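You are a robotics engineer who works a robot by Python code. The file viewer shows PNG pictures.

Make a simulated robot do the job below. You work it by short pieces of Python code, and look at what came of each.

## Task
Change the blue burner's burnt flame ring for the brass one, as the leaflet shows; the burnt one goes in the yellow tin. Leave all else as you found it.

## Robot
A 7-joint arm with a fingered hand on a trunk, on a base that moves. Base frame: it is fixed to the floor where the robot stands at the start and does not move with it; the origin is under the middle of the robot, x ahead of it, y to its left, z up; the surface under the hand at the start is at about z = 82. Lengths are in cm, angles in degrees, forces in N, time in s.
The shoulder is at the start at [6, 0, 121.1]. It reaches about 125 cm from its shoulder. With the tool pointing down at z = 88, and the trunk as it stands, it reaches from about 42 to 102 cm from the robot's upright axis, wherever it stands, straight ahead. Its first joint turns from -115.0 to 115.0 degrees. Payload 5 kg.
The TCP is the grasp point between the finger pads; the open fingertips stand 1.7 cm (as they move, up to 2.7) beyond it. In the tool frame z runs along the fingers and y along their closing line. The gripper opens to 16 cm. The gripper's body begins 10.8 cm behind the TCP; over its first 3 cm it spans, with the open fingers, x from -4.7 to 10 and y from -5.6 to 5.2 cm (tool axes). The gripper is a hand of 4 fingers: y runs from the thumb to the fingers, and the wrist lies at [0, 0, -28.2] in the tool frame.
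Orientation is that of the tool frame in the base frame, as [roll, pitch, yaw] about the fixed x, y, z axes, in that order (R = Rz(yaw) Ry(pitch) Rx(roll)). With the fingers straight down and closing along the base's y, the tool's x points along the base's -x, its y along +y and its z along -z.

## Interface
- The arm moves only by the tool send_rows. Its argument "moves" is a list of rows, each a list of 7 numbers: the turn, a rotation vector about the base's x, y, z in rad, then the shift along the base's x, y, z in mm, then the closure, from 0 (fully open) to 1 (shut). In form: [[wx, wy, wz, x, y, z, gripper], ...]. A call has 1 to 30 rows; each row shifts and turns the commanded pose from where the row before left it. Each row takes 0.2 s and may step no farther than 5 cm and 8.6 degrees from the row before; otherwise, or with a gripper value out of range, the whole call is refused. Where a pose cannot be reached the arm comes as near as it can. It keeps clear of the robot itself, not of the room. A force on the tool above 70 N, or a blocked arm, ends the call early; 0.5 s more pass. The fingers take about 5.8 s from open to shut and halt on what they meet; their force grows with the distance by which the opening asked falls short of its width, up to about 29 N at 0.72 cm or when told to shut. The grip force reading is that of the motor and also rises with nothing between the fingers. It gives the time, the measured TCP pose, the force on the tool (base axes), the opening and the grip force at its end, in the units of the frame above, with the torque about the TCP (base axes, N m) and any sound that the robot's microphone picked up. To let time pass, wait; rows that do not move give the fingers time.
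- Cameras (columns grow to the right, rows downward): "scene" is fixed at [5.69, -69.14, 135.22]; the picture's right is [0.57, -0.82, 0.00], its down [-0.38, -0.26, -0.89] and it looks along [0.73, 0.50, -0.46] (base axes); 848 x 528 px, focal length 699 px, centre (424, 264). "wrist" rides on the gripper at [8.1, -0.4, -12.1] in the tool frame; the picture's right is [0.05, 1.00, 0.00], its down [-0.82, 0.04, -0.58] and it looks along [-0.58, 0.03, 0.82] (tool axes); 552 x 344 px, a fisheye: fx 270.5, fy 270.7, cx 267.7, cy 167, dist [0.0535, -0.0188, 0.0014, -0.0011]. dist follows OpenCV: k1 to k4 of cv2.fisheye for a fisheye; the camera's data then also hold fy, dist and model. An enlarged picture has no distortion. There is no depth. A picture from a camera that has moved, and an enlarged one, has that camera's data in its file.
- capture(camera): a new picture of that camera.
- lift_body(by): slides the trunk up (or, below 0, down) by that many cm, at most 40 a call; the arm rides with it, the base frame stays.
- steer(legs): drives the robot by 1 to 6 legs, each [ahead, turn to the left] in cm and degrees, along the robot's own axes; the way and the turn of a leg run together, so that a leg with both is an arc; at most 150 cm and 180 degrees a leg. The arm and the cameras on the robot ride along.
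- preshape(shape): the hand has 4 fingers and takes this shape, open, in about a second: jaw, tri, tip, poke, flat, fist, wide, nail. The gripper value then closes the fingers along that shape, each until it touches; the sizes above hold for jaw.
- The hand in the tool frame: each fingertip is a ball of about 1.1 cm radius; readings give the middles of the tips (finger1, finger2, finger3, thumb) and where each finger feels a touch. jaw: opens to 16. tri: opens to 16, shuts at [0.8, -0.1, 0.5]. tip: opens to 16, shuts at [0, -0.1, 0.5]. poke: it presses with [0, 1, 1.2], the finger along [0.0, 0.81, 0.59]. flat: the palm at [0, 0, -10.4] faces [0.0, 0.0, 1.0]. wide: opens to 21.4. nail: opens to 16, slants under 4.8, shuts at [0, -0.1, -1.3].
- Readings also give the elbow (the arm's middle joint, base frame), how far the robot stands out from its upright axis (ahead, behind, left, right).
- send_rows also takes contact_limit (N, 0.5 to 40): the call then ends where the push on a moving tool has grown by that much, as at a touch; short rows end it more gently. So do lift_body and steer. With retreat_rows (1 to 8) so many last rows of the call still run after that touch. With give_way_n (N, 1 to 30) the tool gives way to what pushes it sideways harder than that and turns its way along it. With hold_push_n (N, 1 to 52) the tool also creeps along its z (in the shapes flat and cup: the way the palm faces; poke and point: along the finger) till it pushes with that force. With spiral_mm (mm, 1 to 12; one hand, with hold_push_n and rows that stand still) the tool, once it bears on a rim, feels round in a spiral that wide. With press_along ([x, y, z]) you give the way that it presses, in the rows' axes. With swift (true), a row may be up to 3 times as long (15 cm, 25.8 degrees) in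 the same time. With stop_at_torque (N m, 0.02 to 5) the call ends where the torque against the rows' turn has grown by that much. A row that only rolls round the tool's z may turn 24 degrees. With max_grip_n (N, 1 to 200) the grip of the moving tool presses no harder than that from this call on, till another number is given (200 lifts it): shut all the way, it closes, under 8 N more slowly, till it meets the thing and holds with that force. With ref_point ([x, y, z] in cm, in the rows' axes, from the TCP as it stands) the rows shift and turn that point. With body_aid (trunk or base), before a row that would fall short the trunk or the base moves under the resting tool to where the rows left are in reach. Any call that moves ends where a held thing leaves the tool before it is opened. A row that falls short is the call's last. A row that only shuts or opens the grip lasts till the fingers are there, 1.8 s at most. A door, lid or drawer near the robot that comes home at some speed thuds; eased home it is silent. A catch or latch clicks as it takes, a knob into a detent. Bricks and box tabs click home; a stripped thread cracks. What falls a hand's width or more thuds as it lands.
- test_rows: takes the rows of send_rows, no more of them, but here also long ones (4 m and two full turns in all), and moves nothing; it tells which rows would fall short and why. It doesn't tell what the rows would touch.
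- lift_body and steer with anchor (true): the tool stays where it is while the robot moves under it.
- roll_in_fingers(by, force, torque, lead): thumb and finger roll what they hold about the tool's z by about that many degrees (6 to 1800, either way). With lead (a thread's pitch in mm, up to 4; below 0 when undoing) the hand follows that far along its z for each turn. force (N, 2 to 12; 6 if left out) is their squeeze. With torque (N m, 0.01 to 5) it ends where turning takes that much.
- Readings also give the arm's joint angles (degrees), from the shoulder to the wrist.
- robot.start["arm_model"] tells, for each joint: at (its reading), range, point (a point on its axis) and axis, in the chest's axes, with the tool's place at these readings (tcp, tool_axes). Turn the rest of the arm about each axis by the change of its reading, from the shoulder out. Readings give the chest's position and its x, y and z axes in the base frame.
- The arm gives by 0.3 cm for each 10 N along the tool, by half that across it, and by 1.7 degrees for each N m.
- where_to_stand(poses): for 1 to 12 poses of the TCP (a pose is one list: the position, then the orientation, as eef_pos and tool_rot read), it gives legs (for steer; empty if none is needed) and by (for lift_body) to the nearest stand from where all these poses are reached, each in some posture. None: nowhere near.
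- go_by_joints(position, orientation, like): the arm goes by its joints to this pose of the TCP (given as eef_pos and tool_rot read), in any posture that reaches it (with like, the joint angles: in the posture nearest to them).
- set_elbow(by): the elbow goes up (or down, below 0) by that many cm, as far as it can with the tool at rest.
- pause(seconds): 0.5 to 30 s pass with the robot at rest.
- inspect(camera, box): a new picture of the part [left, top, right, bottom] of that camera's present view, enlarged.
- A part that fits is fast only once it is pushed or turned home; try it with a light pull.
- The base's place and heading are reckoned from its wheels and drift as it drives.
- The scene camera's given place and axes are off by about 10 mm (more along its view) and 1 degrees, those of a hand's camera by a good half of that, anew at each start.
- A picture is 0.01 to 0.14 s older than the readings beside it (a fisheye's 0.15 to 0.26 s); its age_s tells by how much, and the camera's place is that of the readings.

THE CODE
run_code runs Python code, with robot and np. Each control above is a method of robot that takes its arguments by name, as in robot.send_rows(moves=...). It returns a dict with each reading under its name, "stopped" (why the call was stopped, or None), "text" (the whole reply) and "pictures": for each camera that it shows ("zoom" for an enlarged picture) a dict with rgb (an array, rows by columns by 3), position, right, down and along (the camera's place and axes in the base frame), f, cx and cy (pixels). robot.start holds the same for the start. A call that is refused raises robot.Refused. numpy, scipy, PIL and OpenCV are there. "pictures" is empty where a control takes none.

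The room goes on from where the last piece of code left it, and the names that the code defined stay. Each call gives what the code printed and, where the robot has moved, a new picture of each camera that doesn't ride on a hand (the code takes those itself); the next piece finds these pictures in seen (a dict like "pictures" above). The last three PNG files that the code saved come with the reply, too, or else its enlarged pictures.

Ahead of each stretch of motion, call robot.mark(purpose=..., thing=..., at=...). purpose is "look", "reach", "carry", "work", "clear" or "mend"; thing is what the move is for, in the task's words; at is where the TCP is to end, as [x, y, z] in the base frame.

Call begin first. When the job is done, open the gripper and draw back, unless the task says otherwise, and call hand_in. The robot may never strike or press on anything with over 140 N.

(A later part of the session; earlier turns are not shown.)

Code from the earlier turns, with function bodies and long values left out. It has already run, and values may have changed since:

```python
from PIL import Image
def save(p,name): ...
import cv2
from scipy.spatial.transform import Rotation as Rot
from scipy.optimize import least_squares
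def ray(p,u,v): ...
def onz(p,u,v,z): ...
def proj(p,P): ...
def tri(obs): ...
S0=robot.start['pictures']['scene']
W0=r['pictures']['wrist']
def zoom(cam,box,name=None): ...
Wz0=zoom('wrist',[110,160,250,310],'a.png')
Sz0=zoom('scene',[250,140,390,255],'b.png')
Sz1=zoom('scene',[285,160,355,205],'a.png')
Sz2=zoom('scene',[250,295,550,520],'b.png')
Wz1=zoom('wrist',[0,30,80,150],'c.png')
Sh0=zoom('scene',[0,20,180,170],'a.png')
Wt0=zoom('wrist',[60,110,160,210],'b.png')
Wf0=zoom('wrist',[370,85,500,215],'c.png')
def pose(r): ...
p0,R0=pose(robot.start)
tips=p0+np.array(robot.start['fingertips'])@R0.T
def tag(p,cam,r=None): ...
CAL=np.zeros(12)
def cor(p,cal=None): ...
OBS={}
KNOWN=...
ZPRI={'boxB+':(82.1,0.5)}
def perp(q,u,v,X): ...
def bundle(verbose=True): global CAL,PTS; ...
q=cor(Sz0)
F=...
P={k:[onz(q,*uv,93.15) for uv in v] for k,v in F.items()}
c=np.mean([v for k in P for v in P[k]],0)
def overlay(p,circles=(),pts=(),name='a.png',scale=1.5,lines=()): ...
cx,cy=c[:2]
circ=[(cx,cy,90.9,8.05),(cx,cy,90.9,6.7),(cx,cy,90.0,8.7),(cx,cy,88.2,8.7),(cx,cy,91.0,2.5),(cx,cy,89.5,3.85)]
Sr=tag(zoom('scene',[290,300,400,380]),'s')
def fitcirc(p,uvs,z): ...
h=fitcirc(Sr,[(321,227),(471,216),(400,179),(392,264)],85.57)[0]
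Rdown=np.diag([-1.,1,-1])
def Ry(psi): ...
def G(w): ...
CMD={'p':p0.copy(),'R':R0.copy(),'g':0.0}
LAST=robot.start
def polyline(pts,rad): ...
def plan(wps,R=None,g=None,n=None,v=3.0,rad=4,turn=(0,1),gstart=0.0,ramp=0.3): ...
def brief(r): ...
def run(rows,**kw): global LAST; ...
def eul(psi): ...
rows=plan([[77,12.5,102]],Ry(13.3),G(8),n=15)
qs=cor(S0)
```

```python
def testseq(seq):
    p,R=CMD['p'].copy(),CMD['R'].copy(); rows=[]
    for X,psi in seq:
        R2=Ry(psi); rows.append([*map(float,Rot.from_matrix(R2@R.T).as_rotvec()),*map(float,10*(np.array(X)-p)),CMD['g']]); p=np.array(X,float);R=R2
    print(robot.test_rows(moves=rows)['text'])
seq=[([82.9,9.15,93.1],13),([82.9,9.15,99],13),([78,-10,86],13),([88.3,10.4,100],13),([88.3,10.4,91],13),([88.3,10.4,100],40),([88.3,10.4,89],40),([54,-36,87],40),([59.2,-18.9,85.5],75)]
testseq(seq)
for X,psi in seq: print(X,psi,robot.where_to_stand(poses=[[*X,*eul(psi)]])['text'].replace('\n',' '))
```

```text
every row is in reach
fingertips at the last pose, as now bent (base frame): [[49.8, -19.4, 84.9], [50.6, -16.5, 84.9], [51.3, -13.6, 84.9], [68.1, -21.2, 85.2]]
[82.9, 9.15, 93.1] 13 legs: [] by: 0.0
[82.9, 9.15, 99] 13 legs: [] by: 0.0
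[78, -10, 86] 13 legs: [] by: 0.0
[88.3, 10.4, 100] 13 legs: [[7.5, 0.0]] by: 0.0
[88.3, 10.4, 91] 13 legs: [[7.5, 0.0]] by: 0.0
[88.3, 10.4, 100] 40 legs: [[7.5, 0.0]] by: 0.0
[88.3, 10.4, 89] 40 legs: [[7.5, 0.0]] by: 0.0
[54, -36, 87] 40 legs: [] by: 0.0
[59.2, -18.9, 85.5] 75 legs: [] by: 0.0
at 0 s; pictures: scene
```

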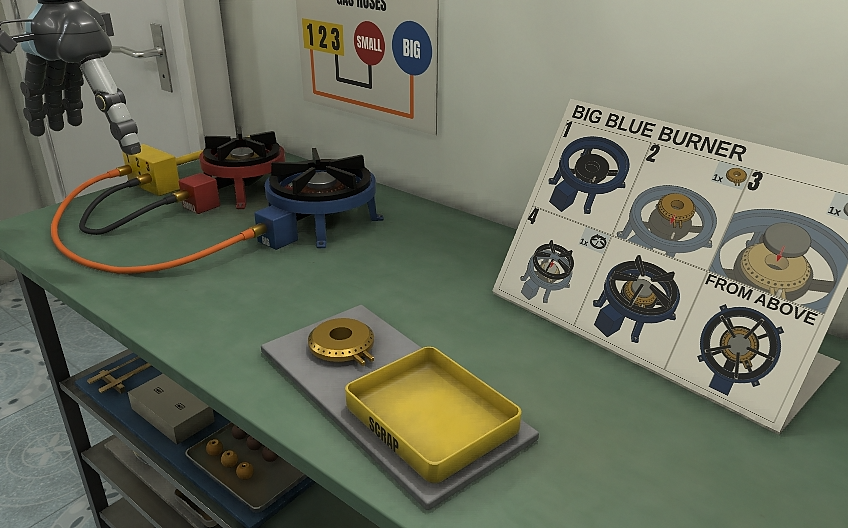

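```python
robot.mark(purpose='reach',thing="blue burner's pan support",at=[82.9,9.15,93.1])
r=run(plan([[80.5,10.5,101.5]],Ry(13.3),G(7),n=16))
```

```text
clock: 3.6 | eef_pos: [80.58, 10.64, 101.54] | tool_rot: [-179.9, -0.1, -166.6] | ft_force: [0.3, 0.1, 0.0] | torque: [-0.01, 0.03, -0.02] | width: 7.02 | grasp_force: 0.0 | shape: jaw | fingertips: [[3.02, 4.49, 0.62], [0.06, 4.48, 0.67], [-3.04, 4.48, 0.6], [-0.02, -4.79, 0.37]] | joint angles: [8.5, 44.8, 25.5, 86.6, -22.1, 53.8, -79.7] | joints allow a turn about the tool's z of: [300.0, -110.0] | chest position: [0.03, -0.02, 121.17]
  stopped: None  cmd [ 80.5  10.5 101.5]
at 4 s; pictures: scene
```

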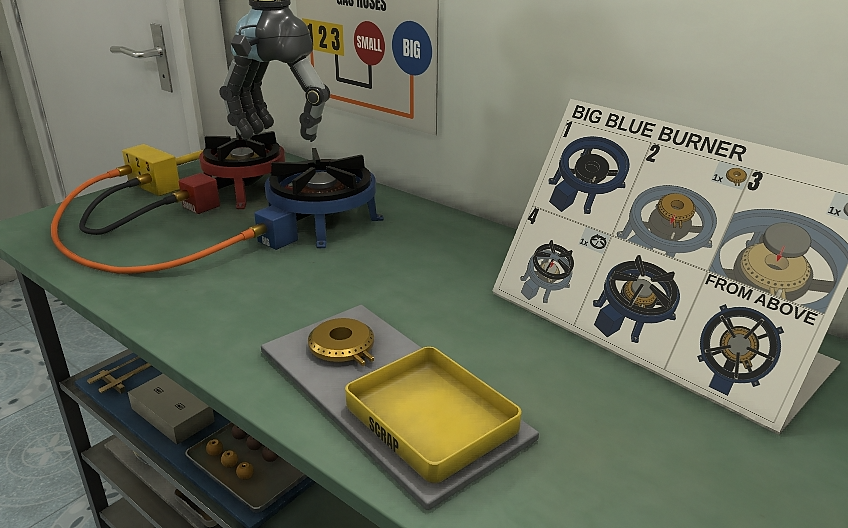

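```python
def wcap(name=None):
    p=tag(robot.capture(camera='wrist')['pictures']['wrist'],'w',LAST)
    if name: save(p,name)
    return p
def bright(p,name,scale=1):
    im=cv2.resize(np.ascontiguousarray(p['rgb']),None,fx=scale,fy=scale,interpolation=cv2.INTER_CUBIC)
    Image.fromarray((255*(im/255.)**0.7).astype(np.uint8)).save(name)
def wz(box,name=None):
    p=tag(zoom('wrist',box),'w',LAST)
    if name: bright(p,name)
    return p
def sz(box,name=None):
    p=tag(zoom('scene',box),'s')
    if name: bright(p,name)
    return p
W1=wcap('a.png'); r1=LAST
Wz2=wz([170,100,370,300],'b.png')
Sh1=sz([210,70,390,200],'c.png')
```

```text
at 4 s; pictures: a.png, b.png, c.png
```

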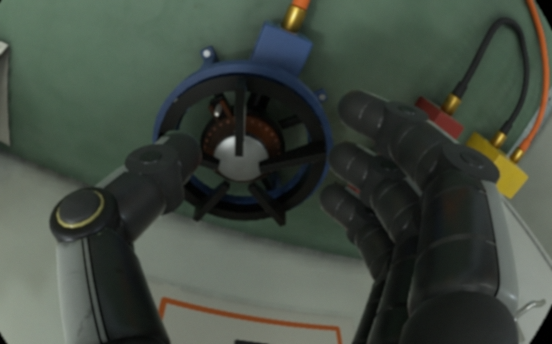

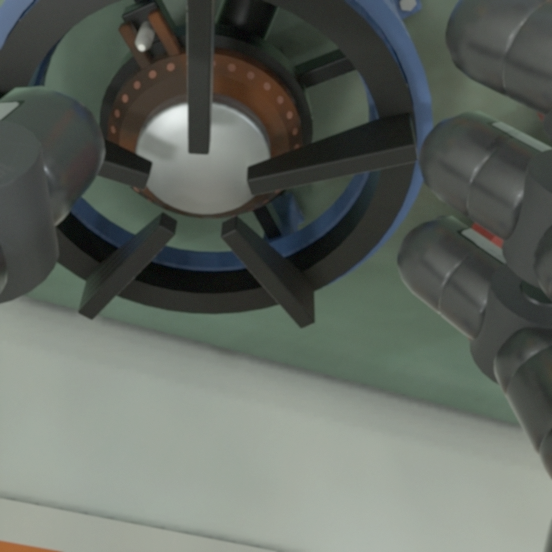

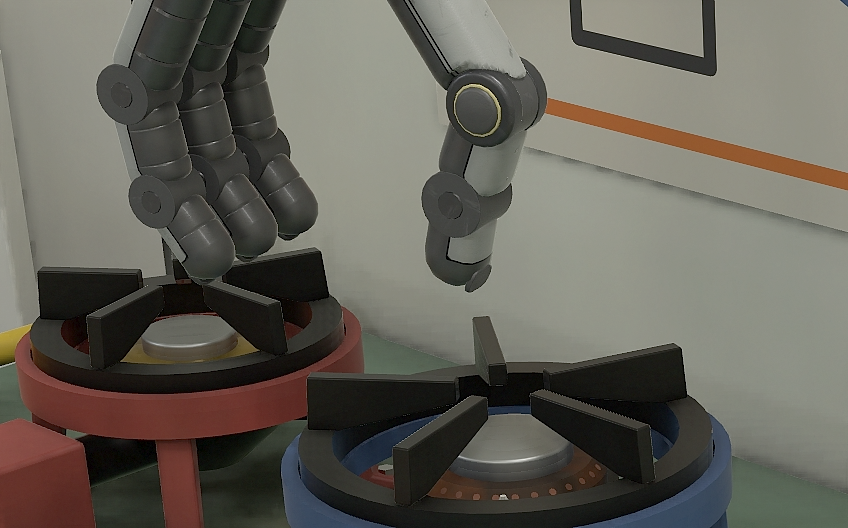

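```python
Wz3=wz([150,35,340,230]); bright(Wz3,'a.png',2)
Wz4=wz([195,85,295,190]); bright(Wz4,'b.png',2)
bright(Sz0,'c.png',2)
```

```text
at 4 s; pictures: a.png, b.png, c.png
```

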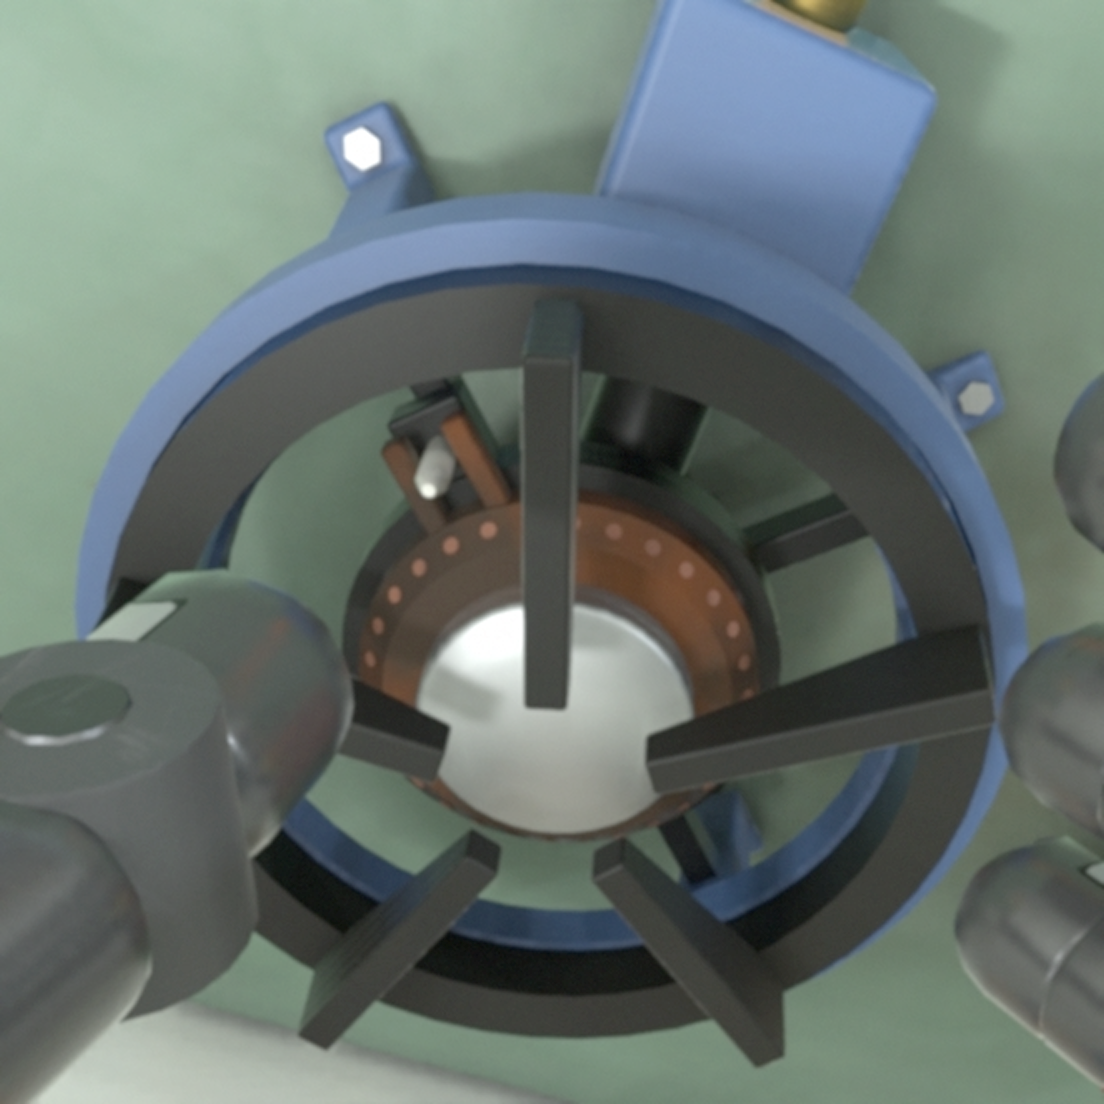

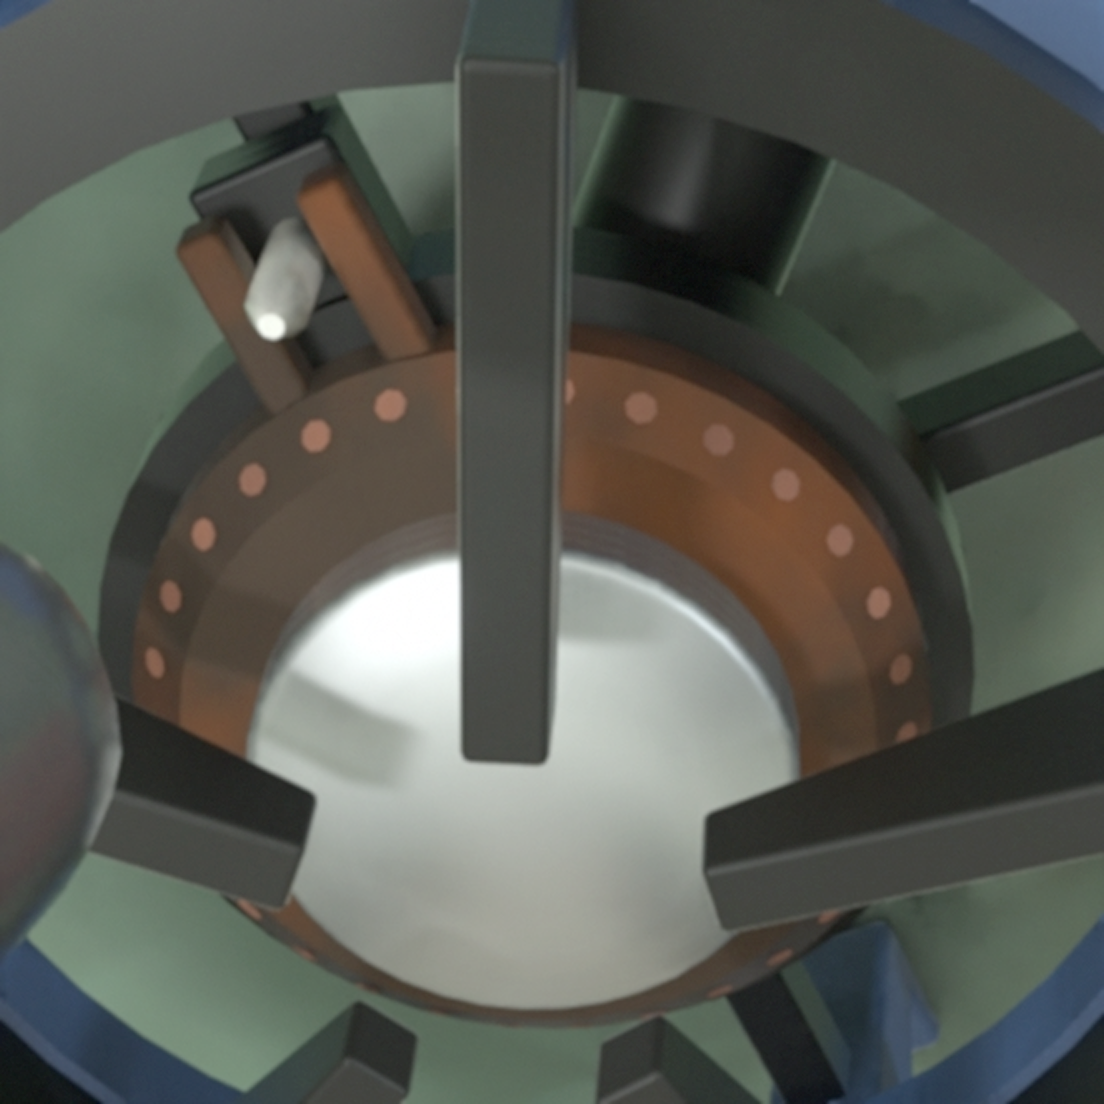

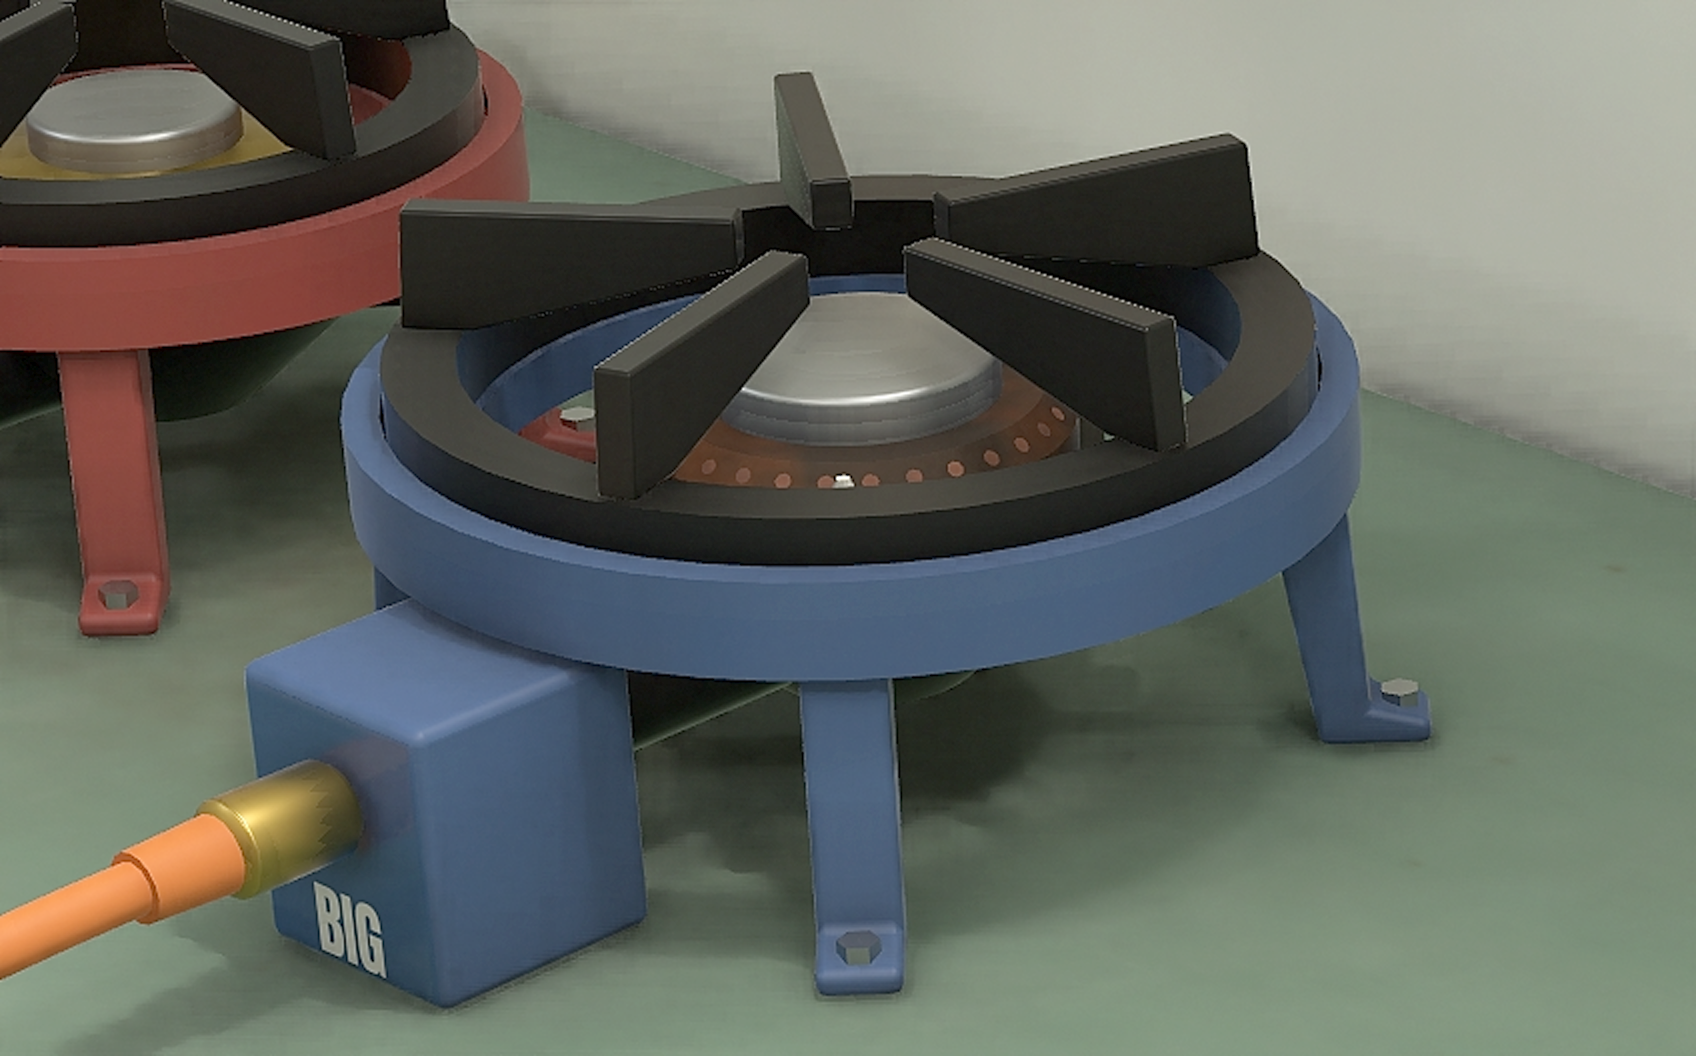

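```python
def h2(p,u,v,s=2): return (p,(u+.5)/s-.5,(v+.5)/s-.5)
for k in ['finAin','finBin','finBout','finCin','finCout']: OBS.pop(k)
OBS['Ain']=[h2(Sz0,789,253),h2(Wz3,546,708),(Wz0,205,360)]
OBS['Aout']=[h2(Sz0,613,371),h2(Wz3,548,358)]
OBS['Bin']=[h2(Sz0,737,214),h2(Wz3,652,778),(Wz0,257,373)]
OBS['Bout']=[h2(Sz0,404,204),h2(Wz3,992,705)]
OBS['Cin']=[h2(Sz0,831,180),h2(Wz3,609,873),(Wz0,260,402)]
OBS['Cout']=[h2(Sz0,793,73),h2(Wz3,771,1061),(Wz0,366,445)]
OBS['Din']=[h2(Sz0,941,198),h2(Wz3,483,864)]
OBS['Dout']=[h2(Sz0,1237,138),h2(Wz3,313,1042)]
OBS['Ein']=[h2(Sz0,920,243),h2(Wz3,438,764)]
OBS['bolt']=[h2(Sz0,858,941),h2(Wz3,362,149),(Wz0,141,121)]
OBS['bolt2']=[h2(Wz3,976,399),(Wz0,412,149)]
OBS['ign']=[h2(Sz0,843,477),h2(Wz3,428,491)]
OBS['boxT+'].append(h2(Wz3,932,95))
p1,R1=pose(r1); t1=p1+np.array(r1['fingertips'])@R1.T
print(proj(cor(Sh1),t1),proj(cor(Wz2),t1))
KNOWN+= [(Sh1,208,252,t1[0],.15),(Sh1,251,232,t1[1],.15),(Sh1,293,211,t1[2],.15),(Wz2,466,160,t1[1],.1),(Wz2,437,260,t1[2],.1)]
bundle()
c=np.mean([PTS[k+'in'] for k in 'ABCDE'],0); print(c)
for k in ['Ain','Aout','Bin','Bout','Cout','Dout','ign','bolt','bolt2']:
    d=PTS[k]-c; print(k,np.hypot(*d[:2]),np.degrees(np.arctan2(d[1],d[0])))
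```

```text
[[212.21 254.53]
 [255.14 234.67]
 [297.63 211.79]
 [461.77 254.78]] [[494.54  38.29]
 [461.18 158.65]
 [434.94 261.64]
 [ 49.63 150.75]]
cal [-1.49  0.12  0.03 -0.84  0.43  0.07  0.03 -0.06 -0.06 -0.03  0.29 -0.05] 
sd [0.43 0.5  0.67 0.29 0.25 0.25 0.09 0.11 0.12 0.29 0.23 0.13] cost 7.1602790280795325
bolt [80.21  3.52 83.13] sd [0.12 0.14 0.17] [np.float64(0.0), np.float64(0.05), np.float64(0.05)]
boxT+ [75.46 13.55 87.58] sd [0.11 0.12 0.14] [np.float64(0.02), np.float64(0.01), np.float64(0.01)]
boxT- [75.18  8.79 87.61] sd [0.14 0.14 0.15] [np.float64(0.11), np.float64(0.11)]
boxB+ [75.52 13.66 82.29] sd [0.14 0.15 0.16] [np.float64(0.07), np.float64(0.06)]
boardA [ 53.43 -10.3   83.23] sd [0.15 0.24 0.22] [np.float64(0.06), np.float64(0.06)]
boardB [ 68.49 -14.58  83.38] sd [0.16 0.2  0.22] [np.float64(0.02), np.float64(0.02)]
hole [ 59.   -19.11  85.54] sd [0.16 0.25 0.24] [np.float64(0.0), np.float64(0.0)]
Ain [86.    9.57 93.21] sd [0.13 0.11 0.16] [np.float64(0.01), np.float64(0.02), np.float64(0.02)]
Aout [79.91  8.2  93.13] sd [0.12 0.12 0.16] [np.float64(0.02), np.float64(0.02)]
Bin [86.99 11.8  93.18] sd [0.13 0.11 0.16] [np.float64(0.01), np.float64(0.02), np.float64(0.02)]
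Bout [83.72 17.17 93.2 ] sd [0.16 0.16 0.19] [np.float64(0.01), np.float64(0.01)]
Cin [89.34 11.57 93.24] sd [0.14 0.11 0.16] [np.float64(0.04), np.float64(0.03), np.float64(0.05)]
Cout [93.47 16.29 93.18] sd [0.17 0.12 0.17] [np.float64(0.04), np.float64(0.03), np.float64(0.04)]
Din [89.82  9.22 93.2 ] sd [0.17 0.13 0.19] [np.float64(0.0), np.float64(0.0)]
Dout [95.56  6.72 93.25] sd [0.2  0.13 0.19] [np.float64(0.01), np.float64(0.01)]
Ein [87.77  7.96 93.19] sd [0.16 0.12 0.18] [np.float64(0.02), np.float64(0.02)]
bolt2 [81.54 17.8  83.15] sd [0.15 0.14 0.22] [np.float64(0.0), np.float64(0.0)]
ign [83.95  6.64 90.14] sd [0.13 0.13 0.17] [np.float64(0.01), np.float64(0.01)]
[87.98 10.02 93.2 ]
Ain 2.035672015824573 -167.18622661477704
Aout 8.27541641645333 -167.2973464752926
Bin 2.0357028109897666 119.24835335805447
Bout 8.322101210769064 120.79013172390442
Cout 8.331013995776615 48.78899496531789
Dout 8.271126549564778 -23.55331209502976
ign 5.257952624524898 -139.99106219256103
bolt 10.131339813295593 -140.05579797399213
bolt2 10.105136886241429 129.62963852773038
at 4 s; pictures: none, as the robot has not moved
```

```python
GC=np.array([87.98,10.02]); psiG=12.75
uG=np.array([np.cos(np.radians(psiG)),np.sin(np.radians(psiG))])
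gp=np.r_[GC-5.6*uG,93.1]
robot.mark(purpose='reach',thing="blue burner's pan support",at=gp.tolist())
r=run(plan([[gp[0]-.05,gp[1]-.08,98],[gp[0]-.05,gp[1]-.08,95.6]],Ry(psiG),G(2.0),n=10))
```

```text
clock: 7.2 | eef_pos: [82.55, 8.77, 95.73] | tool_rot: [180.0, -0.3, -167.2] | ft_force: [0.1, 0.5, 0.6] | torque: [-0.05, 0.02, -0.01] | width: 1.99 | grasp_force: 0.0 | shape: jaw | fingertips: [[3.02, 1.98, 0.57], [0.03, 1.91, 0.62], [-3.01, 2.1, 0.62], [-0.01, -2.19, 0.35]] | joint angles: [8.5, 50.3, 23.8, 84.0, -23.5, 51.0, -80.2] | joints allow a turn about the tool's z of: [300.0, -110.0] | chest position: [0.02, -0.04, 121.17]
  stopped: None  cmd [82.47  8.7  95.6 ]
at 7 s; pictures: scene
```

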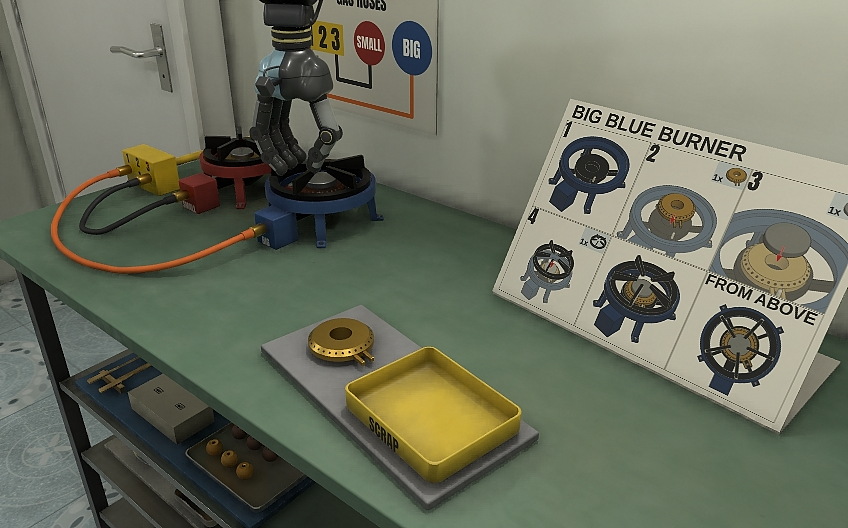

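```python
W2=wcap(); bright(W2,'a.png',2)
Wz5=wz([190,70,350,230]); 
overlay(Wz5,pts=[PTS[k] for k in ('Ain','Aout','ign','Ein','Din')],name='b.png')
Sh2=sz([250,130,390,220],'c.png')
```

```text
at 7 s; pictures: a.png, b.png, c.png
```

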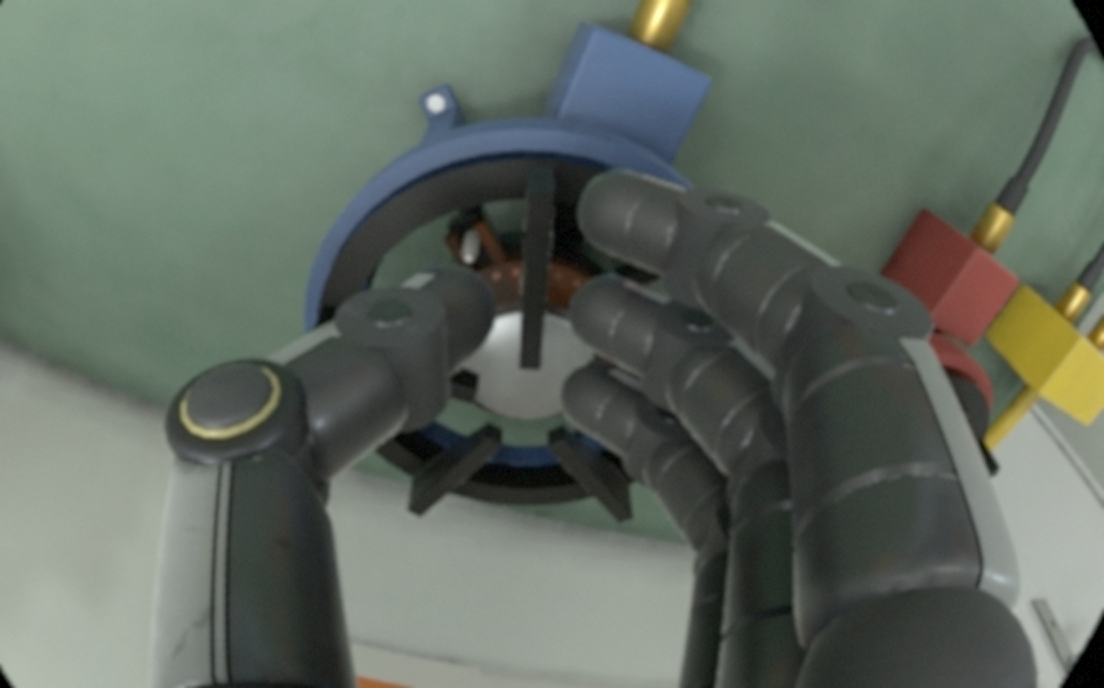

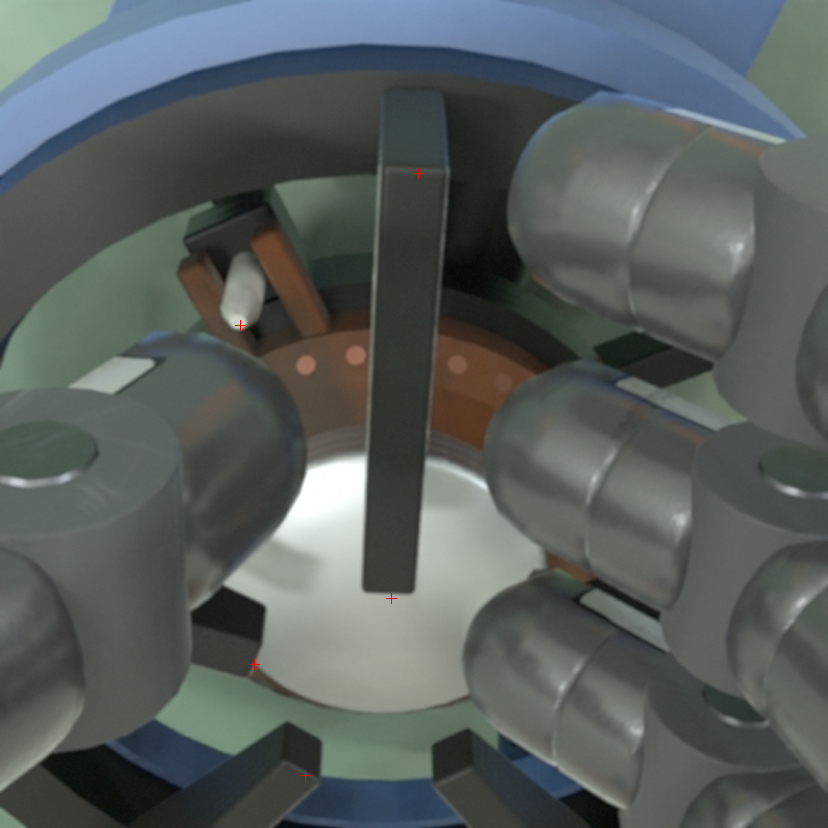

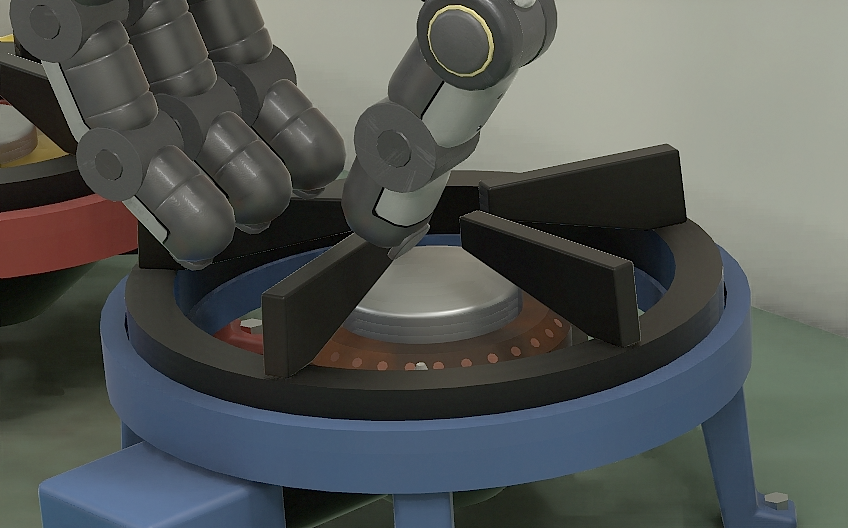

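```python
r=run(plan([[CMD['p'][0]-.03,CMD['p'][1]-.02,93.02]],g=G(2.0),n=6),contact_limit=6)
if not r['stopped']:
    r=run([[0,0,0,0,0,0,1.0]]*3)
W3=wcap(); bright(W3,'a.png',2)
Sh3=sz([250,130,390,220],'c.png')
```

```text
clock: 8.9 | eef_pos: [82.51, 8.79, 92.99] | tool_rot: [179.9, -0.2, -167.2] | ft_force: [0.3, 0.3, 0.5] | torque: [-0.03, 0.03, 0.03] | width: 1.99 | grasp_force: 0.0 | shape: jaw | fingertips: [[3.02, 1.98, 0.57], [0.03, 1.91, 0.62], [-3.01, 2.1, 0.62], [-0.01, -2.19, 0.35]] | joint angles: [8.1, 52.1, 23.0, 84.3, -24.2, 48.8, -79.7] | joints allow a turn about the tool's z of: [300.0, -110.0] | chest position: [-0.0, -0.05, 121.17]
  stopped: None  cmd [82.44  8.68 93.02]
clock: 11.5 | eef_pos: [82.54, 8.76, 92.95] | tool_rot: [179.9, -0.4, -167.0] | ft_force: [-1.4, -0.3, 0.1] | mean force: [-0.51, 0.14, 0.13] | torque: [0.03, -0.01, 0.11] | width: 0.42 | grasp_force: 29.5 | shape: jaw | fingertips: [[3.06, 1.08, 0.66], [-0.02, 1.29, 0.6], [-3.01, 1.32, 0.56], [-0.05, -1.21, 0.3]] | touch: [[2.52, 0.52, 0.6], [-0.08, 0.49, 0.64], [-3.0, 0.49, 0.55], [-0.05, -0.3, 0.33]] | joint angles: [8.2, 52.1, 23.1, 84.3, -24.2, 48.8, -79.9] | joints allow a turn about the tool's z of: [300.0, -110.0] | chest position: [0.04, -0.04, 121.17]
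  stopped: None  cmd [82.44  8.68 93.02]
at 12 s; pictures: scene, a.png, c.png
```

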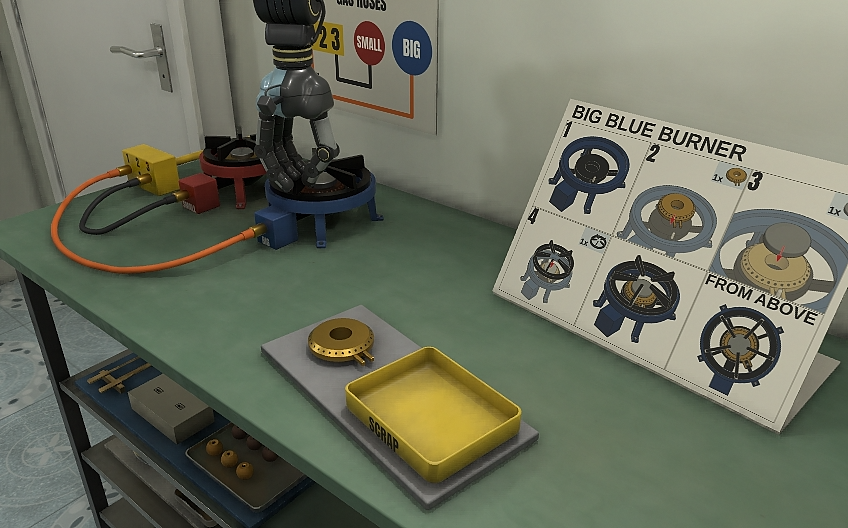

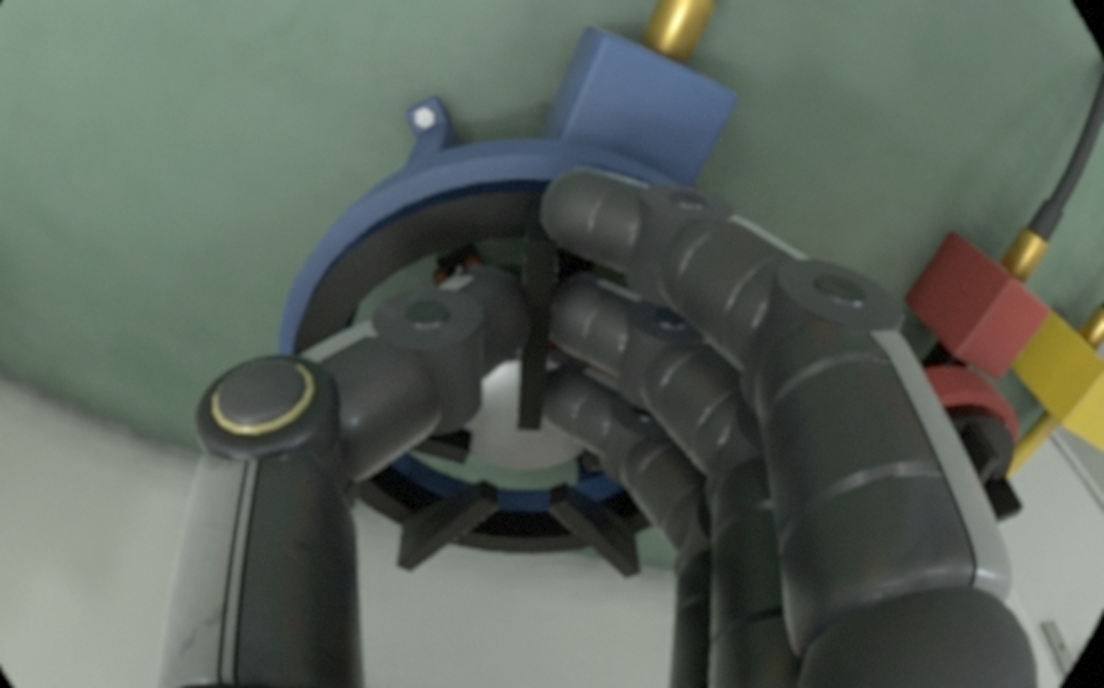

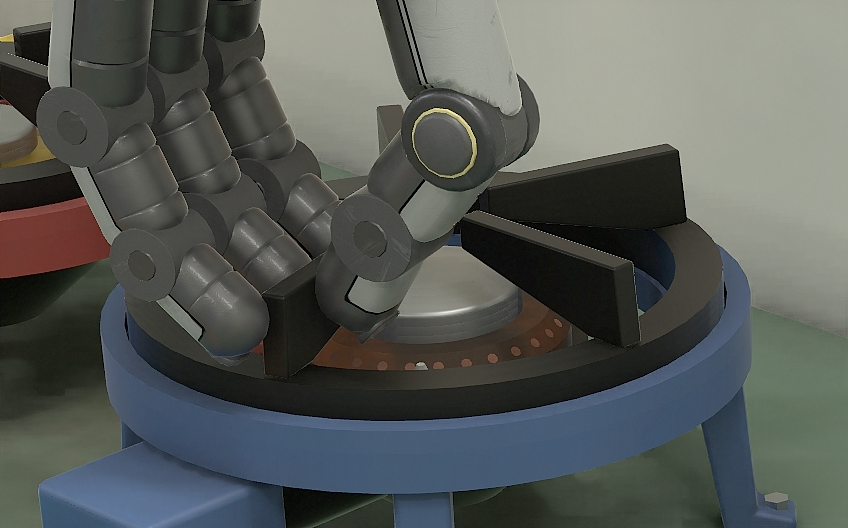

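```python
GRIP_G={'p':CMD['p'].copy(),'R':CMD['R'].copy(),'meas':pose(LAST)}
Wg0=wz([130,60,400,320])
robot.mark(purpose='carry',thing="blue burner's pan support",at=[80.5,-13.0,86.0])
r=run(plan([CMD['p']+[0,0,4.0]],n=8))
W4=wcap(); bright(W4,'a.png',2)
Sh4=sz([250,115,390,225],'c.png')
```

```text
clock: 13.3 | eef_pos: [82.42, 8.78, 97.19] | tool_rot: [179.8, -0.3, -167.1] | ft_force: [-0.7, 0.0, -7.0] | torque: [0.14, -0.07, 0.03] | width: 0.2 | grasp_force: 28.7 | shape: jaw | fingertips: [[3.01, 0.86, 0.52], [0.07, 1.52, 0.74], [-3.03, 0.96, 0.37], [0.02, -0.97, 0.25]] | touch: [[2.43, 0.73, 1.03], [0.0, 0.73, 0.67], [-2.86, 0.66, 1.42], [0.04, -0.05, 0.44]] | joint angles: [8.8, 49.1, 24.2, 84.2, -23.0, 51.8, -80.6] | joints allow a turn about the tool's z of: [300.0, -110.0] | chest position: [0.06, -0.04, 121.17]
  stopped: None  cmd [82.44  8.68 97.02]
at 13 s; pictures: scene, a.png, c.png
```

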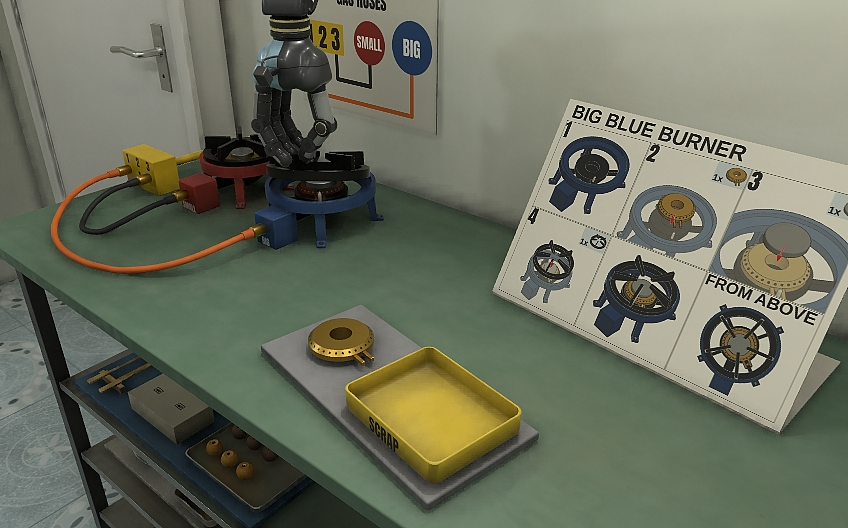

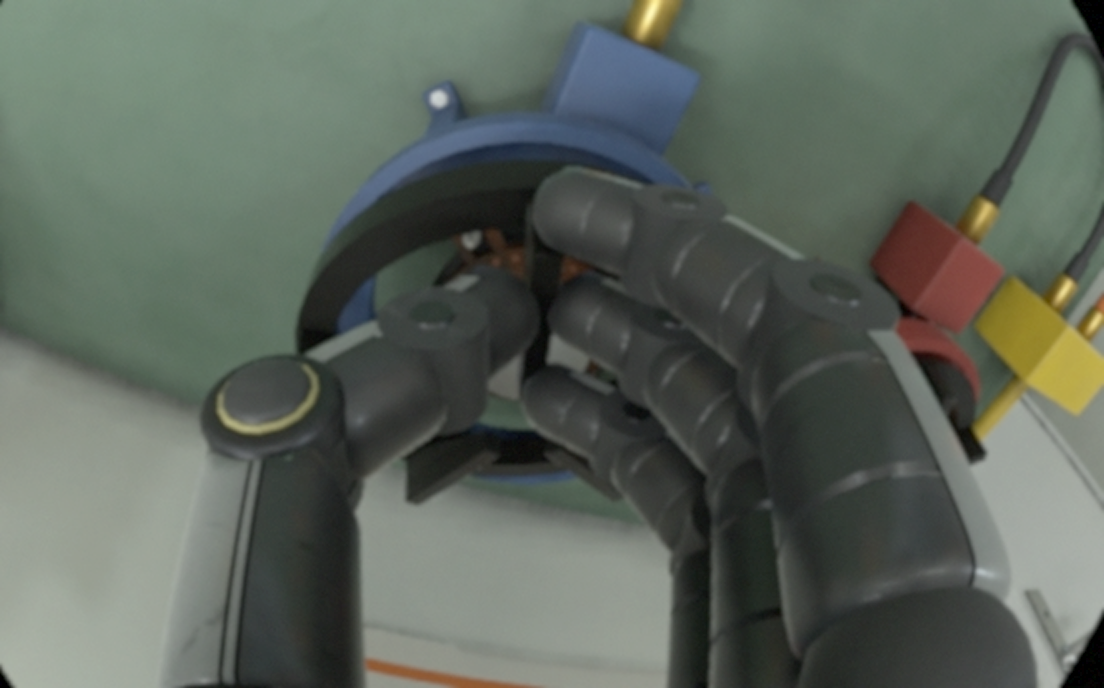

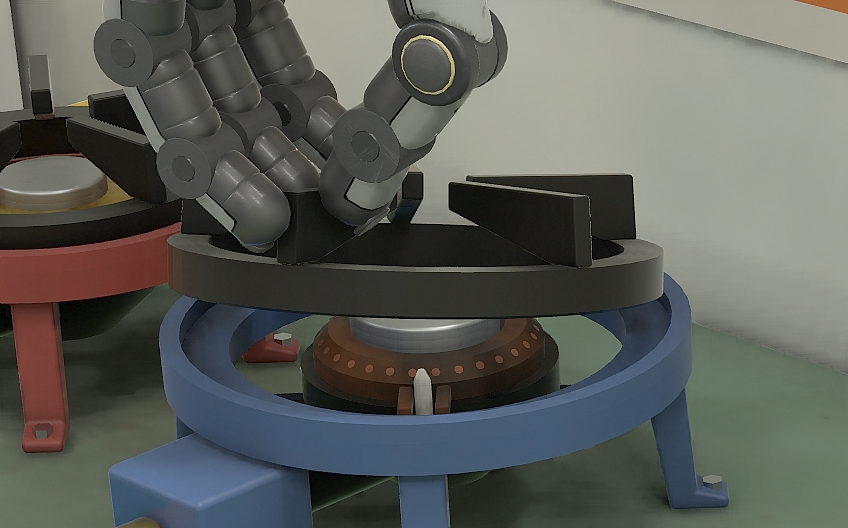

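```python
Sh4=sz([255,130,385,215]); bright(Sh4,'a.png',2)
Wz6=wz([135,55,365,285]); bright(Wz6,'b.png',2)
cx,cy=GC
overlay(Wz3,[(cx,cy,90.9,8.8),(cx,cy,90.9,7.3),(cx,cy,90.0,9.5),(cx,cy,90.0,9.0),(cx,cy,90.5,2.75),(cx,cy,89.0,4.15),(cx,cy,88.3,4.6)],name='c.png',scale=2)
```

```text
at 13 s; pictures: a.png, b.png, c.png
```

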